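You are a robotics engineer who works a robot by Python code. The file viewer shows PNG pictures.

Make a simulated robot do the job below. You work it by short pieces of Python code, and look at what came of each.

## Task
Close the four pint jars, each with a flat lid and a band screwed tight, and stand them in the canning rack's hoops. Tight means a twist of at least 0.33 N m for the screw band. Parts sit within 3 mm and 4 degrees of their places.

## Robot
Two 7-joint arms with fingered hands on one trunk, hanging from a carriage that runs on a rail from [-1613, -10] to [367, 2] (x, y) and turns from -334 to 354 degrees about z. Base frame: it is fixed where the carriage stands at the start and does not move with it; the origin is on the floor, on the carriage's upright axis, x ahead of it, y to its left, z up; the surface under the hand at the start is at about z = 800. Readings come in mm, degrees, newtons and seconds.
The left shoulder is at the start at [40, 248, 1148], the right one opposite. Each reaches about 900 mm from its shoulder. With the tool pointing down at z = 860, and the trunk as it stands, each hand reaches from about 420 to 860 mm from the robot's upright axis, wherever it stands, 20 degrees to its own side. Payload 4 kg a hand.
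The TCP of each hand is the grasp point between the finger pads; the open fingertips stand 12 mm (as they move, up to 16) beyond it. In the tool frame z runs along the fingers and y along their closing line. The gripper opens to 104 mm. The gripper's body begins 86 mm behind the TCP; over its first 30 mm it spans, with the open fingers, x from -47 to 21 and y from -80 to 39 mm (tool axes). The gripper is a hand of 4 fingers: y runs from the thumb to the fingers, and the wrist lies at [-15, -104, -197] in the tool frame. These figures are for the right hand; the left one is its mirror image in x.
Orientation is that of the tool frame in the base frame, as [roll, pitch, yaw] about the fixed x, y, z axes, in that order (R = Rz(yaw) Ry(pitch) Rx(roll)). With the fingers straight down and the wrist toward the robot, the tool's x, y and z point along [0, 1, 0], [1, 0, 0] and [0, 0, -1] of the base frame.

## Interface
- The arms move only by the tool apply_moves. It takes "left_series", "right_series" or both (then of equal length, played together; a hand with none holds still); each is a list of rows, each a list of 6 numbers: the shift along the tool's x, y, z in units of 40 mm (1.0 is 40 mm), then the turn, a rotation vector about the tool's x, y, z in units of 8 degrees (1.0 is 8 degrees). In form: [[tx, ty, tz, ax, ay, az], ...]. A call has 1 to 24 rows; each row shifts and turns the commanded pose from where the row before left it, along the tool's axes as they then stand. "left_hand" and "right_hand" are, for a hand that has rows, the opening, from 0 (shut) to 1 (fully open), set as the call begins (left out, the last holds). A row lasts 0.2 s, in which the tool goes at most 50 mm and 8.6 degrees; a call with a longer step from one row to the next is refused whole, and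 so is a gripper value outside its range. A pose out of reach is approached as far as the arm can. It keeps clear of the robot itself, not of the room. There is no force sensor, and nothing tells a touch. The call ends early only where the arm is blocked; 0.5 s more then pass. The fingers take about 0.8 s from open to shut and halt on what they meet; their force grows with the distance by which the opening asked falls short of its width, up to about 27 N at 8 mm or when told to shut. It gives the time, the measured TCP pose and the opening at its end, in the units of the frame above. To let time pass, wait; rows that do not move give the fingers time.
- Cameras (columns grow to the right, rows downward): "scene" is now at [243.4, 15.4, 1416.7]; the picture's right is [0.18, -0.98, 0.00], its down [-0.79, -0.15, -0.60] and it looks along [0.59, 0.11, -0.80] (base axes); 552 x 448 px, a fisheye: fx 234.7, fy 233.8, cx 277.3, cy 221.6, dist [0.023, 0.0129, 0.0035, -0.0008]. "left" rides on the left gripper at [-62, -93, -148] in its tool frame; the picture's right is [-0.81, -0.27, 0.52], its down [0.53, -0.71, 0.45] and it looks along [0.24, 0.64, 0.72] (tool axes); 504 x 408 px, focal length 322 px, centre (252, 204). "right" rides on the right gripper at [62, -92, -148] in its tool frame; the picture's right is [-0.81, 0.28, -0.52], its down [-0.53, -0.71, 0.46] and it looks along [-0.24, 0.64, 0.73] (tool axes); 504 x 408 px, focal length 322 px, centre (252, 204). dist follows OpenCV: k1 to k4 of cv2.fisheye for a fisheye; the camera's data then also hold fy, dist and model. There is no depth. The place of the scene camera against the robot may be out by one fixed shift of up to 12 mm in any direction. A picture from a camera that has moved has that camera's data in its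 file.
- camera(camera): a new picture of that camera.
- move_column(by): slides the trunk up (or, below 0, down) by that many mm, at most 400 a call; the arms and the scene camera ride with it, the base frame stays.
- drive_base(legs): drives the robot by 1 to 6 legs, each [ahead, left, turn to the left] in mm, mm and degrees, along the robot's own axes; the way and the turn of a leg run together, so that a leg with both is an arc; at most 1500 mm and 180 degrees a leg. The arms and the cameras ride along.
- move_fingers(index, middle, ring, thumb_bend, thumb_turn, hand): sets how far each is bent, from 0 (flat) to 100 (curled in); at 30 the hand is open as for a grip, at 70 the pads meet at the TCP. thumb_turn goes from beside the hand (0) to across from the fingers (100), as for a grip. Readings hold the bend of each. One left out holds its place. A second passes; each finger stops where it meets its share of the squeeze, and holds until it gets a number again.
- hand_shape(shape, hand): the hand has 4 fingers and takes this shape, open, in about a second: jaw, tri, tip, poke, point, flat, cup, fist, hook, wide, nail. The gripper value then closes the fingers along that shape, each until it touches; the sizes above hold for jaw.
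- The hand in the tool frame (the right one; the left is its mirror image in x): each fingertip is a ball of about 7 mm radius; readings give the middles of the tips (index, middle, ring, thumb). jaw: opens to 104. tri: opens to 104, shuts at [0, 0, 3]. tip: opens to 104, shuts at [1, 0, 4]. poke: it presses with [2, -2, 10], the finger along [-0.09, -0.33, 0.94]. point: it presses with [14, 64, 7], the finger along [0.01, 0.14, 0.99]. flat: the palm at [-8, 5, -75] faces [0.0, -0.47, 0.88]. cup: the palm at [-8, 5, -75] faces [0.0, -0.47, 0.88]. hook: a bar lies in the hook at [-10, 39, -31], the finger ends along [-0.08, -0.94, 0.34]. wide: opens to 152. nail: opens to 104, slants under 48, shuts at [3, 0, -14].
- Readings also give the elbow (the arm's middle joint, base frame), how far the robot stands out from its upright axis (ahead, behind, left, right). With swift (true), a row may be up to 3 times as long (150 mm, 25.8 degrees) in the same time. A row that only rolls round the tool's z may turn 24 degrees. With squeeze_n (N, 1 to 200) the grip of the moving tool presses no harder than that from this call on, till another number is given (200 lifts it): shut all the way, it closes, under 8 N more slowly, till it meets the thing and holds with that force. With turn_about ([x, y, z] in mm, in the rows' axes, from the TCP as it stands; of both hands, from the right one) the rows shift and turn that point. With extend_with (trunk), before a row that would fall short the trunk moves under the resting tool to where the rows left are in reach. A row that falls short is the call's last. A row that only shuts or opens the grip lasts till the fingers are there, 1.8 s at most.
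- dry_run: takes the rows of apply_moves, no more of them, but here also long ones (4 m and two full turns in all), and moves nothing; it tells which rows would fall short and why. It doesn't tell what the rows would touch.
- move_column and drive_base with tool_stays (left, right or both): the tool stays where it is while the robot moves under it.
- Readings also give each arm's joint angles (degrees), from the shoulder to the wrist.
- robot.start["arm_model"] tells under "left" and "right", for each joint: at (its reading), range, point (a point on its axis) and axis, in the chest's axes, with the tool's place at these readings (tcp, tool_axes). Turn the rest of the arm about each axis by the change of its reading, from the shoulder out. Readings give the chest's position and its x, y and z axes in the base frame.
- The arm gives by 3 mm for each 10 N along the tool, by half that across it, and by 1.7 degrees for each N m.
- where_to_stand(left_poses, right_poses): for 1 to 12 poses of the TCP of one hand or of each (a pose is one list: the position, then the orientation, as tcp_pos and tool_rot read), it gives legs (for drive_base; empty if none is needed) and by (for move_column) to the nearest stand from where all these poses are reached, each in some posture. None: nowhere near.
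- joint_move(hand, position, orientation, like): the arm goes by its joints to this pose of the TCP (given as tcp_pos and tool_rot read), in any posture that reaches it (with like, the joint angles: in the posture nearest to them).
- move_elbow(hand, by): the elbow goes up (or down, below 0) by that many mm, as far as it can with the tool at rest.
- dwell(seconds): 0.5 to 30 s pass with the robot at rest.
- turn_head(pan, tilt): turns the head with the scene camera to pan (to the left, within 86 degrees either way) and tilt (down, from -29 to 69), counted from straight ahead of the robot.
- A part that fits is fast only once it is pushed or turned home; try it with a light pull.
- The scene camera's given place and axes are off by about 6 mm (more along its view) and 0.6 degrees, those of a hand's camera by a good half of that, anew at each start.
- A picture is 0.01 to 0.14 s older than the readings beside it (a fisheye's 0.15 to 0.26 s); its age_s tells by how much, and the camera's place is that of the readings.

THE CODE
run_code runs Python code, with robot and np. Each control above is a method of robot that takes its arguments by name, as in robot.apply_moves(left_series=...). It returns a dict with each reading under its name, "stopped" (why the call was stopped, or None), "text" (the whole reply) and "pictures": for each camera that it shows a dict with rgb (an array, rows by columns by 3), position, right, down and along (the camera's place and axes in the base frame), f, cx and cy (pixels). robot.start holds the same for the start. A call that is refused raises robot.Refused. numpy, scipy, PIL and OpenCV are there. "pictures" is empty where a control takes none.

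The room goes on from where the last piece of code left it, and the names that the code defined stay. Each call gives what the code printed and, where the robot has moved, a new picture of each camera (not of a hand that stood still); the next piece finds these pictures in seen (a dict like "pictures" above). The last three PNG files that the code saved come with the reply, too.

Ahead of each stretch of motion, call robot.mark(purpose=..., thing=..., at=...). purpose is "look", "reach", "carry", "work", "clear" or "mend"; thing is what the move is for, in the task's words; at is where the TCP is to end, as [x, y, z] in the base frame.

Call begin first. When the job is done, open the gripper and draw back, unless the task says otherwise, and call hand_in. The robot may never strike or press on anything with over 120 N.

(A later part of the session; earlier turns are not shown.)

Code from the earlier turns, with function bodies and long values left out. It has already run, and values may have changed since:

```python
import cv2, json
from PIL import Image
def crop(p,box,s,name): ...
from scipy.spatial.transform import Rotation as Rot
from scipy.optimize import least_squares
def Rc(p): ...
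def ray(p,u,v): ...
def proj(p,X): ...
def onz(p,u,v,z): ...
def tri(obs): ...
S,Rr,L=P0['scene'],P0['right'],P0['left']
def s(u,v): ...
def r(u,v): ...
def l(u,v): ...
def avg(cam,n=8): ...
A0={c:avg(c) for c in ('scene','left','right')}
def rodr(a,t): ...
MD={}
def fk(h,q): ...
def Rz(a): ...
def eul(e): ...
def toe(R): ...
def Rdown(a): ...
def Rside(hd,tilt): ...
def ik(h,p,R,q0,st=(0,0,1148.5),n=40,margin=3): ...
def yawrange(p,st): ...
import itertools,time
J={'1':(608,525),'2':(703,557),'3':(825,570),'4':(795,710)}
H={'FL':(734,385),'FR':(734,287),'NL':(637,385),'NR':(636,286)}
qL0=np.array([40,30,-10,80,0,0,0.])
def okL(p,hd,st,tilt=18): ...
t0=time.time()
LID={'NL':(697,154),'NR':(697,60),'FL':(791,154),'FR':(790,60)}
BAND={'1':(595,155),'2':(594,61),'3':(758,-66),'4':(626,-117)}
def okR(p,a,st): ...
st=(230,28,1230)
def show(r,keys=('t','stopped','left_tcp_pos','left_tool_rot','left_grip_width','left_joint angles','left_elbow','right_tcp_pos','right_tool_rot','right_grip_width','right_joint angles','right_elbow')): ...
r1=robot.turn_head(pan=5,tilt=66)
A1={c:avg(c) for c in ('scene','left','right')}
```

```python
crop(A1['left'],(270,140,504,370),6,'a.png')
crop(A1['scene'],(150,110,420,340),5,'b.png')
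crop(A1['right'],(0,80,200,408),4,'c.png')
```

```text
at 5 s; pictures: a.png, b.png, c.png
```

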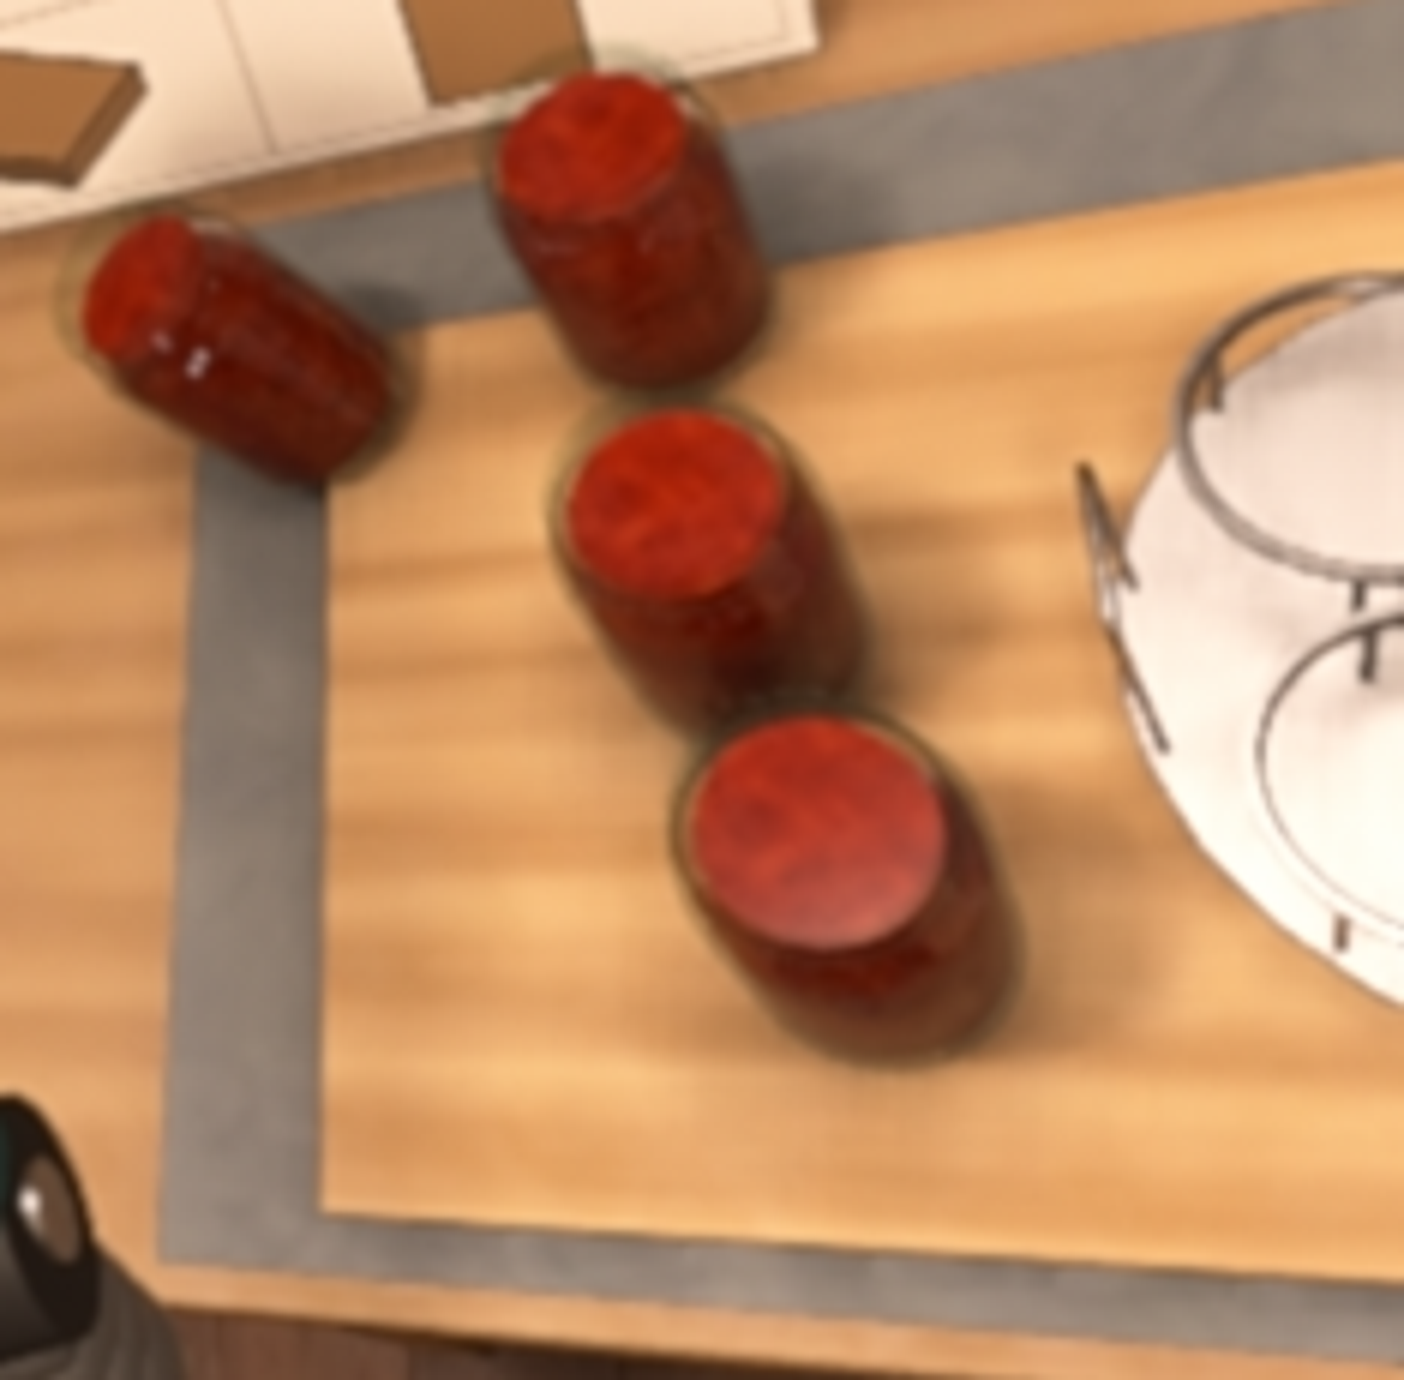

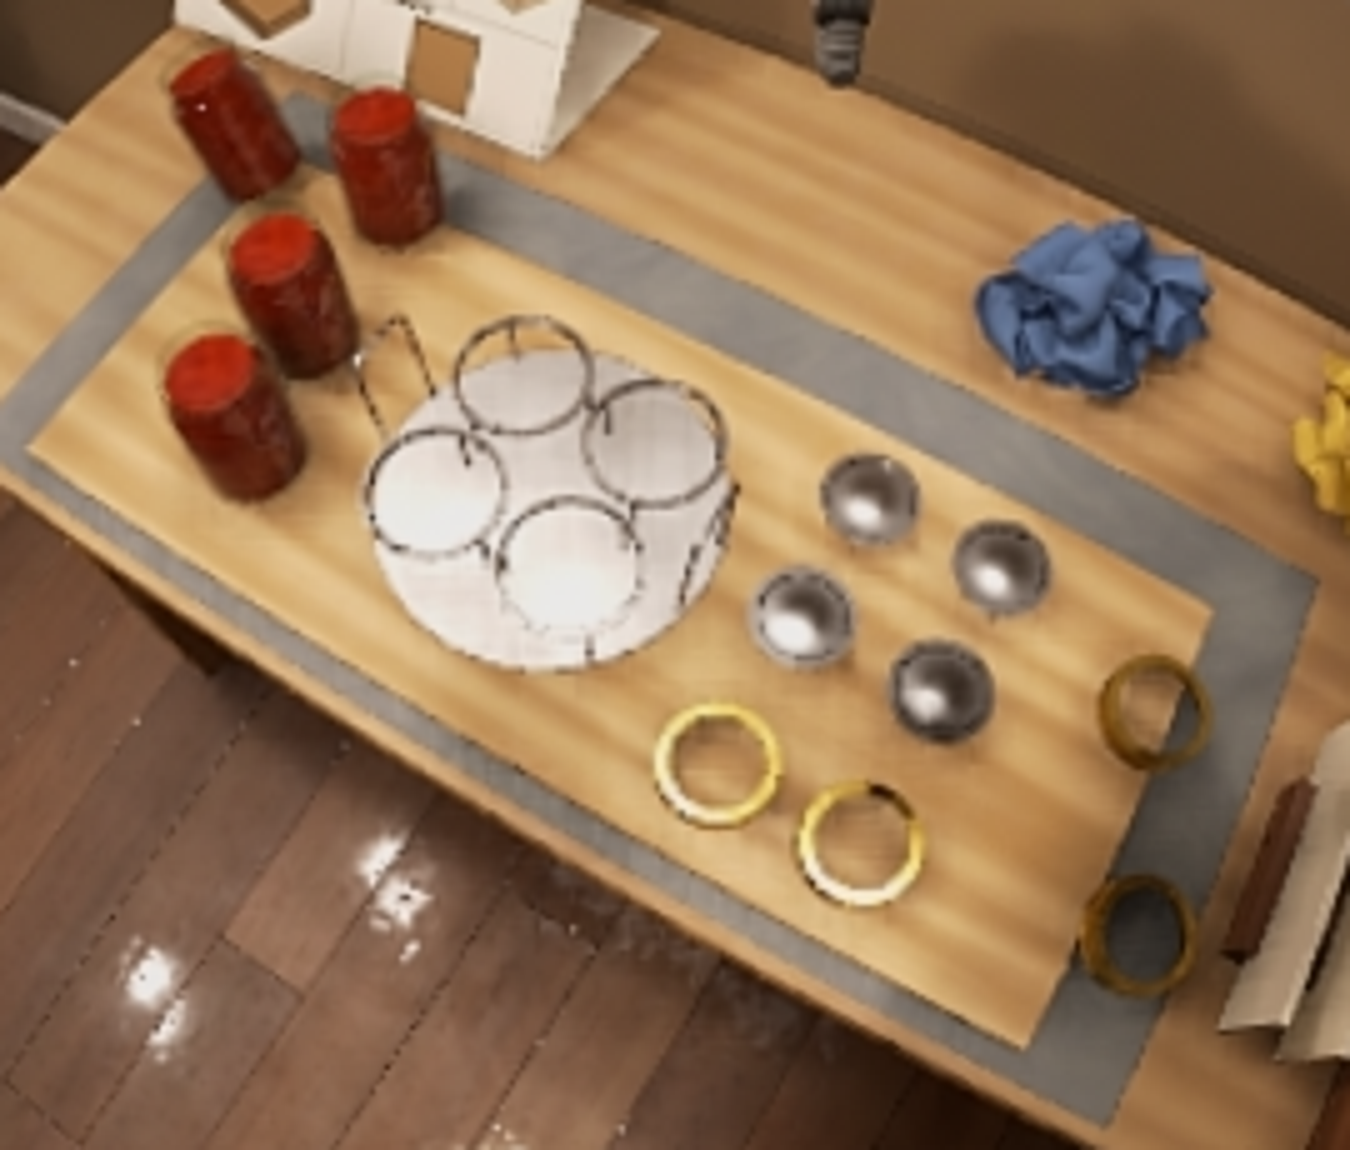

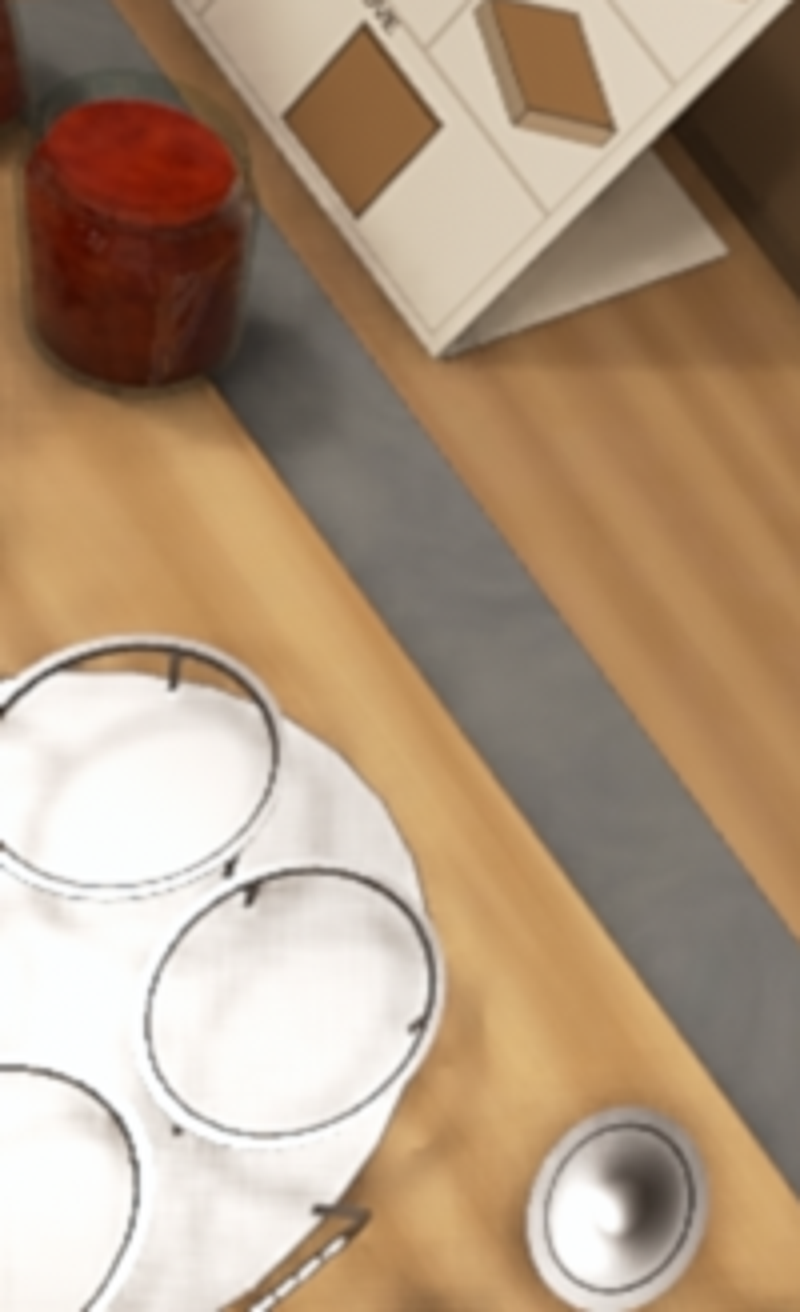

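```python
VIEW={'S0':('scene',A0['scene']),'R0':('right',A0['right']),'L0':('left',A0['left']),'S1':('scene',A1['scene']),'L1':('left',A1['left']),'R1':('right',A1['right'])}
CR={'S0':(100,130,5),'R0':(0,100,4),'L0':(170,80,4),'S1':(150,110,5),'L1':(270,140,6),'R1':(0,80,4)}
def uncrop(c,u,v): return (c[0]+(u+.5)/c[2]-.5,c[1]+(v+.5)/c[2]-.5)
raw={'lidFL':dict(S0=(825,333),R0=(312,238),L0=(965,278),S1=(870,497),R1=(617,1208)),
'lidFR':dict(S0=(959,346),R0=(536,370),L0=(1163,153),S1=(1001,567)),
'lidNL':dict(S0=(796,436),R0=(140,417),L0=(1102,417),S1=(803,615)),
'lidNR':dict(S0=(940,455),R0=(402,556),S1=(941,691)),
'hFL':dict(S0=(490,320),L0=(565,590),S1=(523,375),R1=(122,765)),
'hFR':dict(S0=(620,335),L0=(752,477),S1=(653,443),R1=(292,1003)),
'hNL':dict(S0=(436,428),L0=(660,770),S1=(436,492)),
'hNR':dict(S0=(573,447),L0=(876,652),S1=(569,567)),
'tbFR':dict(S0=(1165,328),R0=(870,462),S1=(1212,610)),
'tbNR':dict(S0=(1148,725),R0=(533,1216),S1=(1027,1050)),
'tmFR':dict(S0=(1250,287),R0=(1018,440),S1=(1318,580)),
'tbNL':dict(S0=(57,540),S1=(28,450),L1=(322,1212)),
'sign':dict(S0=(466,182),S1=(540,158),L1=(818,48),R1=(437,358)),
'J1':dict(S0=(212,372),S1=(209,371),L1=(818,831)),
'J2':dict(S0=(245,266),S1=(272,244),L1=(676,503)),
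'J3':dict(S0=(312,155),S1=(375,114),L1=(594,145),R1=(138,162)),
'J4':dict(S0=(158,172),S1=(203,78),L1=(143,285)),
'b1':dict(S0=(761,575),S1=(717,765)),
'b2':dict(S0=(915,595),R0=(205,832),S1=(861,843)),
'b3':dict(S0=(1142,410),R0=(778,597),S1=(1157,710)),
'b4':dict(S0=(1212,590),R0=(752,968),S1=(1143,935)),
'handL':dict(S0=(370,288),L0=(408,670),S1=(399,317),L1=(1083,467))}
PTS={n:{v:uncrop(CR[v],*uv) for v,uv in d.items()} for n,d in raw.items()}
CAL={c:np.zeros(6) for c in ('scene','left','right')}
def corr(p,x):
    q=dict(p);R=Rc(p);U,_,Vt=np.linalg.svd(R);R=U@Vt
    q['position']=np.array(p['position'],float)+R.T@x[:3]
    R2=Rot.from_rotvec(np.radians(x[3:6])).as_matrix()@R
    q['right'],q['down'],q['along']=R2; return q
def C(cam,p): return corr(p,CAL[cam])
names=list(PTS)
X0=np.array([tri([(VIEW[v][1],*uv) for v,uv in PTS[n].items()])[0] for n in names])
def res(x):
    cal={'scene':x[0:6],'left':x[6:12],'right':x[12:18]};X=x[18:].reshape(-1,3)
    V={v:corr(p,cal[c]) for v,(c,p) in VIEW.items()};o=[]
    for n,P in zip(names,X):
        for v,uv in PTS[n].items(): o+=list((proj(V[v],P)[0]-uv)/0.4)
        if n[0]=='t': o.append((P[2]-800)/1.5)
    o+=list(x[0:3]/8)+list(x[3:6]/.5)+list(x[6:9]/2.5)+list(x[9:12]/.3)+list(x[12:15]/2.5)+list(x[15:18]/.3)
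    return np.array(o)
sol=least_squares(res,np.r_[np.zeros(18),X0.ravel()],loss='soft_l1')
np.set_printoptions(precision=2,suppress=True,linewidth=150)
print(sol.x[:18].reshape(3,6),np.sqrt(np.mean(sol.fun**2)))
XP=dict(zip(names,sol.x[18:].reshape(-1,3)))
for n in names: print(n,XP[n])
CAL={'scene':sol.x[0:6],'left':sol.x[6:12],'right':sol.x[12:18]}
def circ(c,r,n=72,nrm=None):
    t=np.linspace(0,2*np.pi,n,endpoint=False);P=np.stack([r*np.cos(t),r*np.sin(t),0*t],1)
    if nrm is not None: P=P@nrm.T
    return np.array(c,float)+P
def draw(p,box,s,name,curves=(),gamma=1):
    a=np.clip(np.asarray(p['rgb'],float),0,255)
    if gamma!=1:a=255*(a/255)**gamma
    a=a[box[1]:box[3],box[0]:box[2]].astype(np.float32)
    im=np.clip(cv2.resize(a,None,fx=s,fy=s,interpolation=cv2.INTER_CUBIC),0,255).astype(np.uint8).copy()
    cols=[(0,255,0),(0,255,255),(255,0,255),(0,120,255),(255,255,255)]
    for i,cv in enumerate(curves):
        uv=(proj(p,cv)-box[:2]+.5)*s-.5
        for u,v in uv:
            if abs(u)<1e4 and abs(v)<1e4: cv2.circle(im,(int(round(u)),int(round(v))),1 if len(uv)>8 else 3,cols[i%5],-1)
    Image.fromarray(im).save(name)
j=XP['J3']
draw(C('right',A1['right']),(0,85,85,190),10,'a.png',[circ(j,30),circ([j[0],j[1],j[2]+13],32),circ([j[0],j[1],803],39),circ([j[0],j[1],895],39)])
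j=XP['J1']
draw(C('left',A1['left']),(365,240,460,330),10,'b.png',[circ(j,30),circ([j[0],j[1],j[2]+13],32),circ([j[0],j[1],803],39),circ([j[0],j[1],895],39)])
draw(C('right',A0['right']),(0,130,230,380),5,'c.png',[circ(XP[k],34) for k in('lidNL','lidNR','lidFL','lidFR')]+[circ(XP[k],37) for k in('b2','b3','b4')])
```

```text
[[ 6.13  1.57 -7.08 -0.24  0.15 -0.38]
 [ 0.33 -0.23  1.6   0.48 -0.03  0.37]
 [ 0.47  0.59 -2.75 -0.05  0.24 -0.08]] 0.5702052333845907
lidFL [789.76 157.43 822.12]
lidFR [789.84  62.14 824.39]
lidNL [694.5  155.93 821.59]
lidNR [695.53  60.9  822.06]
hFL [734.15 385.49 854.36]
hFR [736.75 287.07 851.64]
hNL [636.11 383.47 853.55]
hNR [636.9  285.52 853.47]
tbFR [856.15 -83.21 800.31]
tbNR [535.46 -87.8  800.63]
tmFR [ 919.53 -149.78  799.69]
tbNL [522.36 697.12 799.3 ]
sign [943.   516.51 795.9 ]
J1 [609.95 526.19 914.96]
J2 [704.3  554.92 917.48]
J3 [833.88 573.48 913.11]
J4 [820.36 737.1  899.56]
b1 [588.09 153.69 819.18]
b2 [589.61  59.28 821.66]
b3 [756.01 -67.26 823.19]
b4 [ 625.73 -118.96  816.22]
handL [710.09 455.61 900.61]
at 5 s; pictures: a.png, b.png, c.png
```

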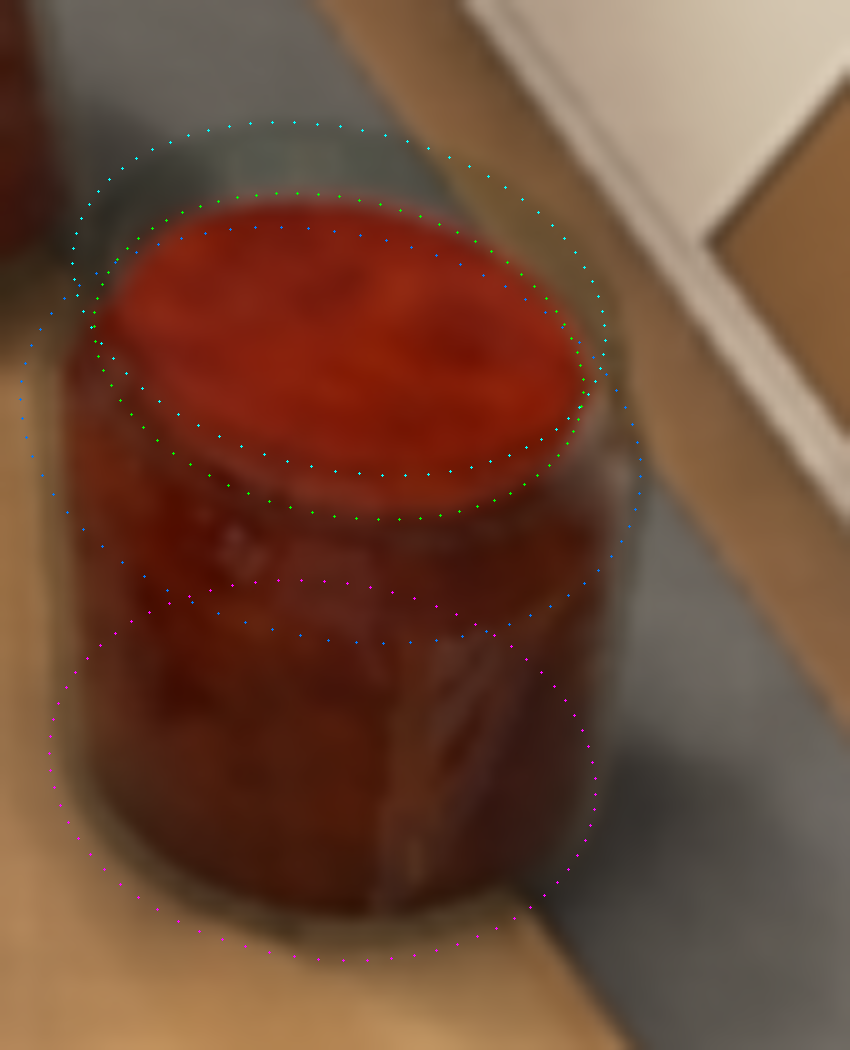

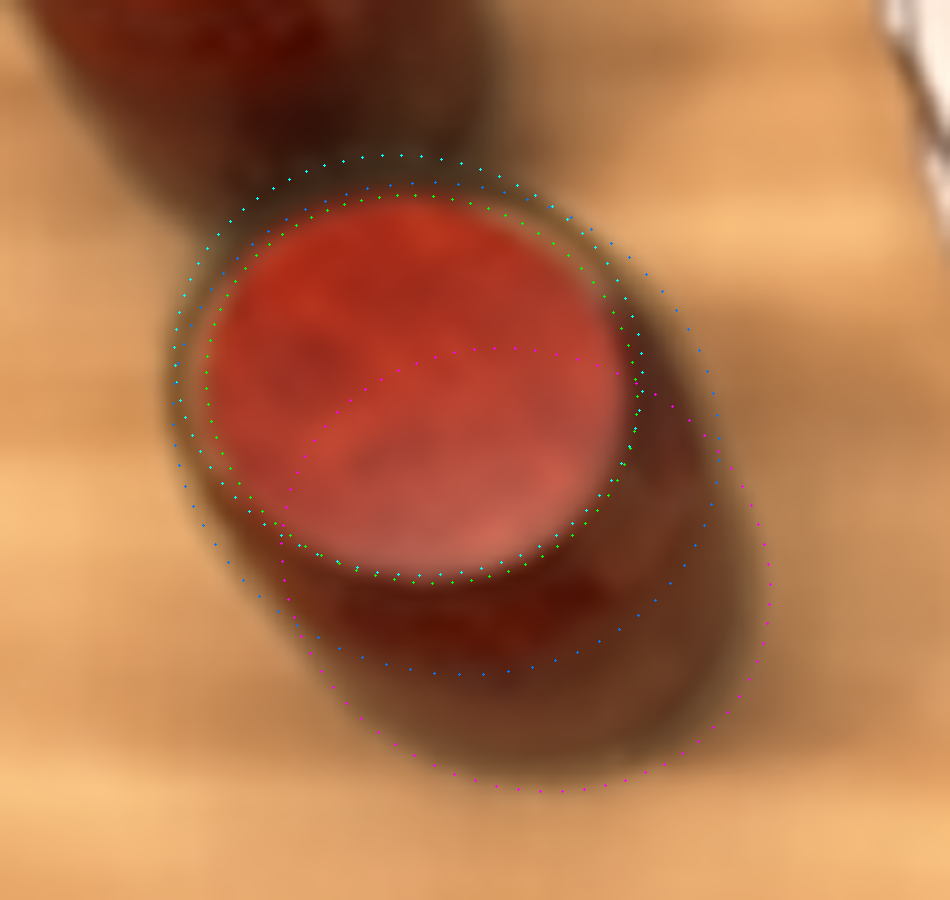

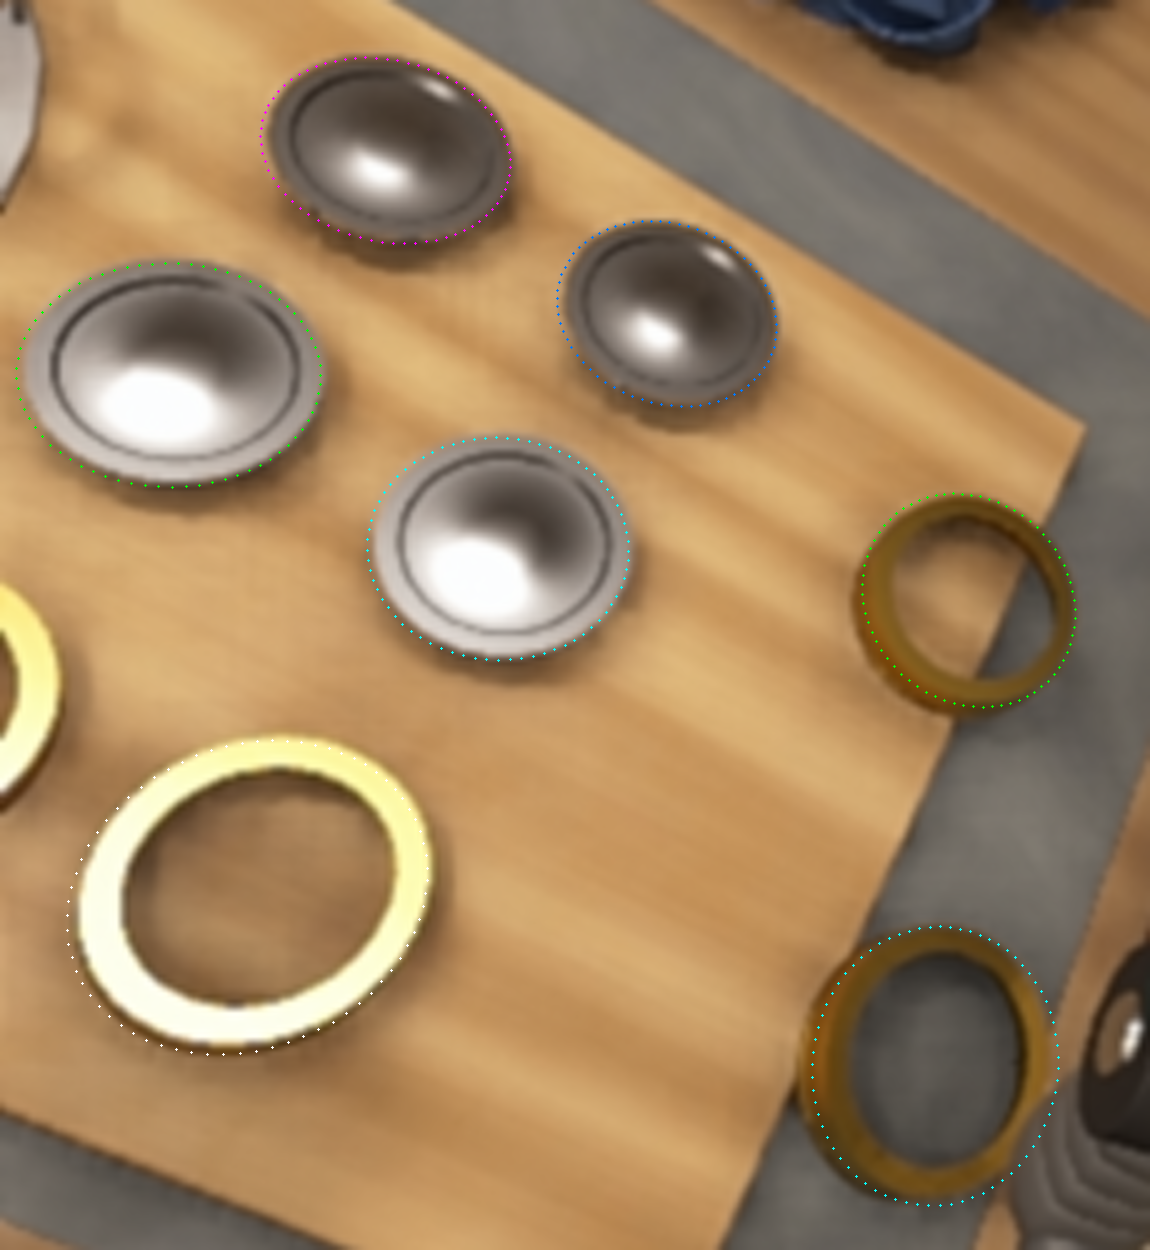

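```python
from scipy.spatial.transform import Slerp
from scipy.ndimage import gaussian_filter1d
CMD={}
last=r1
def meas(r,h): return np.array(r[h+'_tcp_pos'],float),eul(r[h+'_tool_rot'])
def rebase(h,r=None): CMD[h]=meas(r or last,h)
rebase('left');rebase('right')
def dense(start,wps,blend=25,vs=40.,ws=8.):
    # wps: (pos,R[,slow]); returns dense path with cost parameter (rows)
    P=[start[0]];Rs=[start[1]];Cst=[0.]
    for w in wps:
        p,R=np.array(w[0],float),w[1];sl=w[2] if len(w)>2 else 1.
        p0,R0=P[-1],Rs[-1];rv=Rot.from_matrix(R0.T@R).as_rotvec()
        c=max(np.linalg.norm(p-p0)/vs,np.degrees(np.linalg.norm(rv))/ws,1e-3)*sl
        n=max(1,int(np.ceil(c*20)));c0=Cst[-1]
        for i in range(1,n+1):
            P.append(p0+(p-p0)*i/n);Rs.append(R0@Rot.from_rotvec(rv*i/n).as_matrix());Cst.append(c0+c*i/n)
    P=np.array(P)
    if blend>0 and len(wps)>1 and len(P)>5:
        sg=blend/vs*20/2;k=min(len(P)-1,int(4*sg)+1)
        E=np.vstack([2*P[0]-P[k:0:-1],P,2*P[-1]-P[-2:-k-2:-1]])
        P=gaussian_filter1d(E,sg,axis=0)[k:k+len(P)];P[0]=start[0];P[-1]=wps[-1][0]
    return P,Rs,np.array(Cst)
def sample(d,n):
    P,Rs,Cst=d;t=np.linspace(0,1,n+1)[1:]
    u=0.75*t+0.25*(3*t**2-2*t**3);c=np.clip(u*Cst[-1],0,Cst[-1])
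    Pp=np.stack([np.interp(c,Cst,P[:,i]) for i in range(3)],1)
    Rq=Slerp(Cst,Rot.from_matrix(np.array(Rs)))(c).as_matrix()
    return list(zip(Pp,Rq))
def torows(start,poses):
    p,R=start;rows=[]
    for p2,R2 in poses:
        rows.append([float(x) for x in np.r_[R.T@(p2-p)/40,np.degrees(Rot.from_matrix(R.T@R2).as_rotvec())/8]]);p,R=p2,R2
    return rows
def plan(left=None,right=None,blend=25,n=None):
    D={h:dense(CMD[h],w,blend,vs=42,ws=7.4) for h,w in(('left',left),('right',right)) if w}
    N=max(int(np.ceil(max(d[2][-1] for d in D.values()))),n or 1)
    return {h:sample(d,N) for h,d in D.items()}
def dry(pl):
    st={h:CMD[h] for h in pl};k=max(1,int(np.ceil(len(next(iter(pl.values())))/24)))
    a={h+'_series':torows(st[h],v[k-1::k]+([v[-1]] if len(v)%k else [])) for h,v in pl.items()}
    return robot.dry_run(**a)['text']
def run(pl,lh=None,rh=None,**kw):
    global last
    N=len(next(iter(pl.values())));nch=int(np.ceil(N/24));sz=int(np.ceil(N/nch))
    for i in range(0,N,sz):
        a={h+'_series':torows(CMD[h],v[i:i+sz]) for h,v in pl.items()}
        if i==0:
            if lh is not None:a['left_hand']=lh
            if rh is not None:a['right_hand']=rh
        last=robot.apply_moves(**a,**kw)
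        for h,v in pl.items(): CMD[h]=v[i:i+sz][-1]
        if last['stopped']:
            print('STOPPED',last['stopped']);print(last['text']);break
    return last
def stat(r=None,hs=('left','right')):
    r=r or last
    print('t',r['t'],'stopped',r['stopped'],'chest',r['chest position'])
    for h in hs:
        p,R=meas(r,h)
        print(h,'pos',p,'rot',r[h+'_tool_rot'],'err',p-CMD[h][0],np.degrees(Rot.from_matrix(R@CMD[h][1].T).as_rotvec()),'w',r[h+'_grip_width'])
        print('   q',r[h+'_joint angles'],'elbow',r[h+'_elbow']);print('   tips',r[h+'_fingertips'],'bend',r[h+'_bend'])
TILT=18
RL=Rside(0,TILT)
pl=plan(left=[((500,530,1000),Rside(0,TILT+10)),((515,526,890),RL)],right=[((694.5,156,905),Rdown(5))])
print(len(pl['left']));print(dry(pl))
```

```text
15
left hand would fall short: row 12, 13, 14, 15 (row 12: joint 7 at its end (1 is at the shoulder); short by 8.0 mm and 2.0 degrees; another posture of the arm reaches the last pose; with extend_with the robot looks for a place from which the rows are in reach)
left fingertips at the last pose, as now bent (base frame): [[519.0, 583.0, 895.0], [515.0, 584.0, 879.0], [506.0, 585.0, 864.0], [516.0, 466.0, 890.0]]
right fingertips at the last pose, as now bent (base frame): [[752.0, 166.0, 901.0], [754.0, 149.0, 900.0], [756.0, 132.0, 904.0], [636.0, 150.0, 902.0]]
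at 5 s; pictures: scene
```

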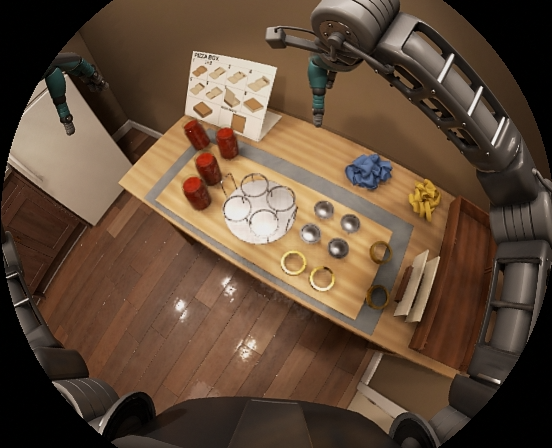

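```python
stB=(224,26.9,1226)
def family(h,p,R,st,n=40):
    m=MD[h];rs=np.random.RandomState(0);out=[]
    for i in range(n):
        q0=rs.uniform(m['rng'][:,0]*.7,m['rng'][:,1]*.7)
        q,e,ea,pts=ik(h,p,R,q0,st,50)
        if e<1.5 and ea<1 and all(np.abs(q-o[0]).max()>25 for o in out): out.append((q,pts[3]))
    return out
np.set_printoptions(precision=0,suppress=True)
for nm,p,hd in [('pre',(515,526,890),0),('pre-20',(520,558,890),-20),('J1',(610,526,858),0),('J1-20',(610,526,858),-20),('W-60',(530,220,858),-60),('W-45',(530,220,858),-45),('J2',(704,555,858),-15)]:
    print(nm)
    for q,el in family('left',p,Rside(hd,TILT),stB,25): print('   ',q,el)
np.set_printoptions(precision=2,suppress=True)
```

```text
pre
    [-23.  -3.  15. 122.  11. -23.  71.] [ 60. 188. 917.]
    [-28.  30.  -0. 122. -34. -30. 143.] [-19. 339. 964.]
    [-18.  63. -24. 122. 137.  51.   1.] [   0.  482. 1066.]
    [  70.   74. -124.  122.  -37.  -69. -154.] [  98.  557. 1172.]
    [ -19.  -16.   23.  122. -151.   27. -138.] [115. 137. 918.]
    [-26.   9.  10. 122.  -8. -22. 100.] [ 23. 237. 925.]
pre-20
    [-17.  10.  23. 111.  65. -35.  29.] [ 59. 272. 914.]
    [-27.  51.   2. 111. -23.  -7. 149.] [ -24.  435. 1030.]
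    [-16.  75. -24. 111. 115.  26.  31.] [   8.  517. 1128.]
    [  18.   82.  -63.  111.  -65.  -34. -141.] [  34.  539. 1164.]
    [ -25.   38.    9.  111. -129.   11. -115.] [-16. 383. 983.]
    [ 85. -16. 136. 111.  -1. -98. -57.] [ 459.  321. 1178.]
    [  72.   82. -121.  111.  116.   39.   43.] [  58.  551. 1189.]
    [-27.  55.  -1. 111. 138.   9.  -9.] [ -24.  449. 1044.]
J1
    [-10.  -2.   8. 106. -11. -20.  89.] [128. 220. 901.]
    [-10.  22.  -9. 106. -37. -30. 138.] [ 77. 333. 922.]
    [ -3.  40. -26. 106. 139.  42. -17.] [ 71. 425. 969.]
    [  73.   56. -125.  106.  -27.  -70. -151.] [ 201.  552. 1151.]
    [  -5.  -20.   22.  106. -158.   22. -141.] [193. 150. 916.]
J1-20
    [ -8.  10.  10. 101.  51. -25.  38.] [106. 289. 906.]
    [ -6.  43. -17. 101. -25. -13. 145.] [ 54. 435. 982.]
    [  8.  59. -41. 101. 130.  23.   7.] [  70.  500. 1046.]
    [  67.   65. -116.  101.  -52.  -44. -144.] [ 148.  556. 1150.]
    [  -9.   18.    4.  101. -134.   19. -130.] [ 85. 323. 917.]
    [ 87. -20. 143. 101.   2. -85. -64.] [ 466.  296. 1188.]
W-60
    [ -15.   47.  -33.  121. -111.    5. -144.] [ 14. 426. 994.]
    [  56.   61. -114.  121.  105.   33.   28.] [ 153.  545. 1114.]
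    [ -1.  57. -51. 121. 107.   7.   7.] [  46.  478. 1028.]
    [-30.  -3.   1. 121.  69. -52.   2.] [ 34. 166. 929.]
    [-12.  50. -37. 121.  46.  -3.  62.] [  21.  440. 1002.]
    [ -8.  53. -42. 121. 138.   2. -28.] [  31.  457. 1013.]
W-45
    [ -34.   19.  -16.  125. -133.   15. -144.] [-28. 257. 952.]
    [  51.   57. -115.  125.  120.   52.   13.] [ 162.  536. 1092.]
    [ -7.  53. -51. 125. 121.  25. -11.] [  30.  453. 1010.]
    [-38.  -2.  -6. 125.  62. -31.   8.] [ -3. 148. 952.]
    [  66.   51. -132.  125.  -57.  -61. -161.] [ 212.  540. 1119.]
    [-25.  37. -29. 125. -29. -11. 125.] [-17. 362. 973.]
    [-23.  40. -32. 125. 140.  13. -42.] [-11. 380. 978.]
    [-28.  32. -25. 125.  -5. -10.  98.] [-23. 334. 965.]
J2
    [  8.   5.   8.  85.  35. -22.  46.] [203. 301. 911.]
    [ 14.  35. -28.  85. -24. -17. 143.] [150. 439. 968.]
    [ 44.  52. -77.  85. 138.  32.  15.] [ 180.  524. 1070.]
    [  72.   50. -118.   85.  -39.  -43. -144.] [ 234.  542. 1142.]
    [   9.    1.   12.   85. -142.   24. -141.] [215. 285. 910.]
    [ 88. -20. 143.  85.   6. -66. -64.] [ 466.  296. 1188.]
    [  8.  19.  -8.  85.  13. -16.  86.] [167. 366. 926.]
at 5 s; pictures: none, as the robot has not moved
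```

```python
def fkw(h,q,st):
    P,Q,pts,_=fk(h,q);Rb=Rz(st[1]);c=np.array([st[0],0,st[2]]);return Rb@P+c,Rb@Q,pts@Rb.T+c
q0=np.array(last['left_joint angles'])
for tgt in [(510,526,900),(500,526,960)]:
    q1,e,ea,_=ik('left',tgt,RL,[-26,14,8,122,-8,-22,100],stB,60);print(q1,e,ea)
    for t in np.linspace(0,1,11):
        P,Q,pts=fkw('left',q0+(q1-q0)*t,stB);print(round(t,1),P.round(),(P+Q@[0,-60,5]).round(),(P+Q@[28,60,5]).round(),pts[3].round())
```

```text
[-26.86   9.77  10.09 123.59  -7.71 -23.79 100.45] 0.015277178007766774 0.0024334599686499027
0.0 [ 510.  555. 1299.] [ 456.  528. 1294.] [ 550.  607. 1294.] [ 173.  564. 1239.]
0.1 [ 573.  540. 1257.] [ 521.  510. 1247.] [ 612.  593. 1254.] [ 199.  560. 1201.]
0.2 [ 624.  521. 1214.] [ 575.  488. 1201.] [ 661.  576. 1212.] [ 217.  550. 1156.]
0.3 [ 662.  502. 1173.] [ 617.  465. 1157.] [ 696.  559. 1169.] [ 224.  533. 1106.]
0.4 [ 686.  488. 1134.] [ 646.  445. 1117.] [ 717.  546. 1127.] [ 220.  508. 1056.]
0.5 [ 695.  481. 1096.] [ 662.  433. 1081.] [ 722.  540. 1084.] [ 205.  476. 1009.]
0.6 [ 690.  483. 1057.] [ 663.  430. 1045.] [ 712.  543. 1041.] [179. 437. 969.]
0.7 [ 668.  492. 1018.] [ 649.  435. 1009.] [684. 553. 997.] [145. 392. 938.]
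0.8 [630. 505. 977.] [619. 446. 972.] [640. 566. 952.] [104. 344. 920.]
0.9 [577. 518. 937.] [574. 458. 934.] [579. 579. 909.] [ 60. 292. 917.]
1.0 [510. 526. 900.] [515. 466. 898.] [506. 586. 872.] [ 16. 240. 928.]
[-27.85  13.92  12.31 132.88  -3.4  -32.94 100.79] 0.30981842592786685 0.0557276379699692
0.0 [ 510.  555. 1299.] [ 456.  528. 1294.] [ 550.  607. 1294.] [ 173.  564. 1239.]
0.1 [ 567.  537. 1256.] [ 515.  507. 1247.] [ 606.  590. 1253.] [ 197.  561. 1201.]
0.2 [ 613.  515. 1214.] [ 564.  483. 1201.] [ 650.  570. 1211.] [ 212.  551. 1157.]
0.3 [ 646.  494. 1175.] [ 600.  458. 1160.] [ 681.  550. 1171.] [ 218.  535. 1108.]
0.4 [ 666.  477. 1139.] [ 625.  436. 1123.] [ 698.  535. 1132.] [ 212.  512. 1060.]
0.5 [ 673.  468. 1107.] [ 638.  421. 1092.] [ 701.  527. 1095.] [ 196.  482. 1014.]
0.6 [ 667.  469. 1076.] [ 638.  417. 1064.] [ 690.  529. 1060.] [169. 446. 975.]
0.7 [ 646.  478. 1045.] [ 625.  422. 1037.] [ 663.  539. 1024.] [134. 404. 945.]
0.8 [ 610.  494. 1015.] [ 598.  435. 1010.] [621. 555. 990.] [ 92. 358. 928.]
0.9 [561. 512. 985.] [558. 451. 983.] [564. 572. 958.] [ 47. 310. 924.]
1.0 [500. 526. 960.] [505. 466. 958.] [496. 586. 932.] [  2. 261. 935.]
at 5 s; pictures: none, as the robot has not moved
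```

```python
tg=(505,526,990);Rt=Rside(0,28)
q1,e,ea,_=ik('left',tg,Rt,[-26,14,8,122,-8,-22,100],stB,60);print(q1,e,ea)
robot.mark(purpose='reach',thing='pint jar',at=[515,526,890])
last=robot.joint_move(hand='left',position=list(tg),orientation=[float(x) for x in toe(Rt)],like=[float(x) for x in q1])
rebase('left');rebase('right');stat()
pl=plan(left=[((515,526,890),RL)],right=[((694.5,156,905),Rdown(5))])
print(len(pl['left']));print(dry(pl))
```

```text
[-20.51  14.71  12.88 138.47   1.51 -53.61  90.37] 0.17678144877370552 0.018648057802158398
t 9.3 stopped None chest [223.9, -0.1, 1226.1]
left pos [505.5 526.1 989.8] rot [-179.5, 61.7, -179.7] err [0. 0. 0.] [0. 0. 0.] w 103.7
   q [-27.1, 49.1, 6.4, 138.8, -6.0, -55.6, 130.3] elbow [-24.5, 429.3, 1024.3]
   tips [[-6.2, 58.0, 3.6], [10.6, 59.2, 3.5], [28.5, 59.5, -0.2], [0.2, -58.6, 1.8]] bend [30.0, 30.0, 30.0, 30.0, 97.0]
right pos [ 766.4  231.7 1220.3] rot [-180.0, 0.0, 116.8] err [0. 0. 0.] [0. 0. 0.] w 103.8
   q [98.8, 23.5, -71.5, 90.5, -115.8, 96.0, -118.5] elbow [689.7, -156.5, 1283.3]
   tips [[5.3, 57.6, 3.5], [-11.2, 59.4, 3.7], [-27.7, 58.2, 0.3], [-0.1, -59.5, 2.0]] bend [30.0, 30.0, 30.0, 30.0, 97.0]
8
every row is in reach
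left fingertips at the last pose, as now bent (base frame): [[520.0, 584.0, 895.0], [515.0, 585.0, 879.0], [506.0, 586.0, 864.0], [517.0, 467.0, 890.0]]
right fingertips at the last pose, as now bent (base frame): [[753.0, 167.0, 901.0], [755.0, 150.0, 900.0], [756.0, 133.0, 904.0], [636.0, 150.0, 902.0]]
at 9 s; pictures: scene, left
```

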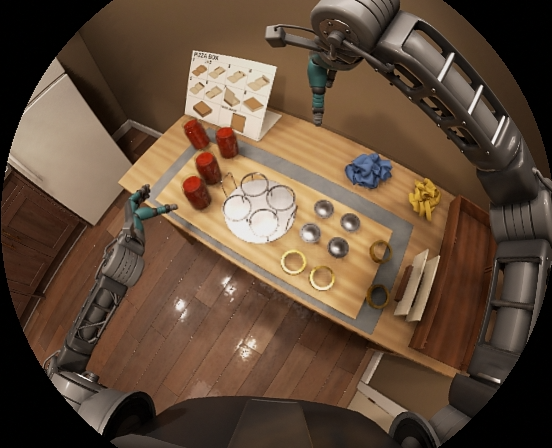

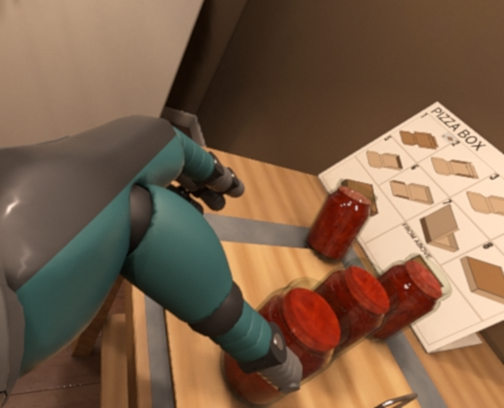

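```python
VIEW['L2']=('left',avg('left'))
robot.mark(purpose='reach',thing='flat lid and pint jar',at=[694.5,156,905])
last=robot.hand_shape(shape='tri',hand='right');print(last['right_fingertips'],last['right_grip_width'])
run(pl,rh=0.80);stat()
VIEW['L3']=('left',avg('left'));VIEW['R3']=('right',avg('right'));VIEW['S3']=('scene',avg('scene'))
crop(VIEW['L2'][1],(210,160,470,408),5,'a.png')
crop(VIEW['L3'][1],(150,50,504,408),3,'b.png')
crop(VIEW['R3'][1],(0,100,400,408),3,'c.png')
```

```text
[[8.7, 57.9, 2.3], [-9.4, 58.5, 4.2], [-24.8, -7.7, -51.5], [-0.1, -59.5, 2.0]] 102.0
t 12.5 stopped None chest [224.3, 1.6, 1224.1]
left pos [515.7 525.1 890.9] rot [179.2, 72.5, 179.3] err [ 0.7 -0.9  0.9] [ 0.24 -0.5   0.06] w 103.7
   q [-27.8, 28.7, 0.3, 121.7, -34.2, -29.4, 141.6] elbow [-16.1, 330.8, 959.3]
   tips [[-6.2, 58.0, 3.6], [10.6, 59.2, 3.5], [28.5, 59.5, -0.2], [0.2, -58.6, 1.8]] bend [30.0, 30.0, 30.0, 30.0, 97.0]
right pos [695.2 155.9 904.3] rot [179.9, -0.3, 95.0] err [ 0.7 -0.1 -0.7] [ 0.31 -0.07 -0.  ] w 83.7
   q [73.1, 32.0, -92.6, 114.5, -143.7, 95.6, -74.8] elbow [687.6, -206.9, 1142.8]
   tips [[8.6, 48.8, 3.8], [-9.3, 49.1, 4.4], [-24.5, -7.2, -55.2], [0.3, -48.7, 2.6]] bend [38.0, 38.0, 95.0, 38.0, 98.0]
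at 13 s; pictures: scene, right, left, a.png, b.png, c.png
```

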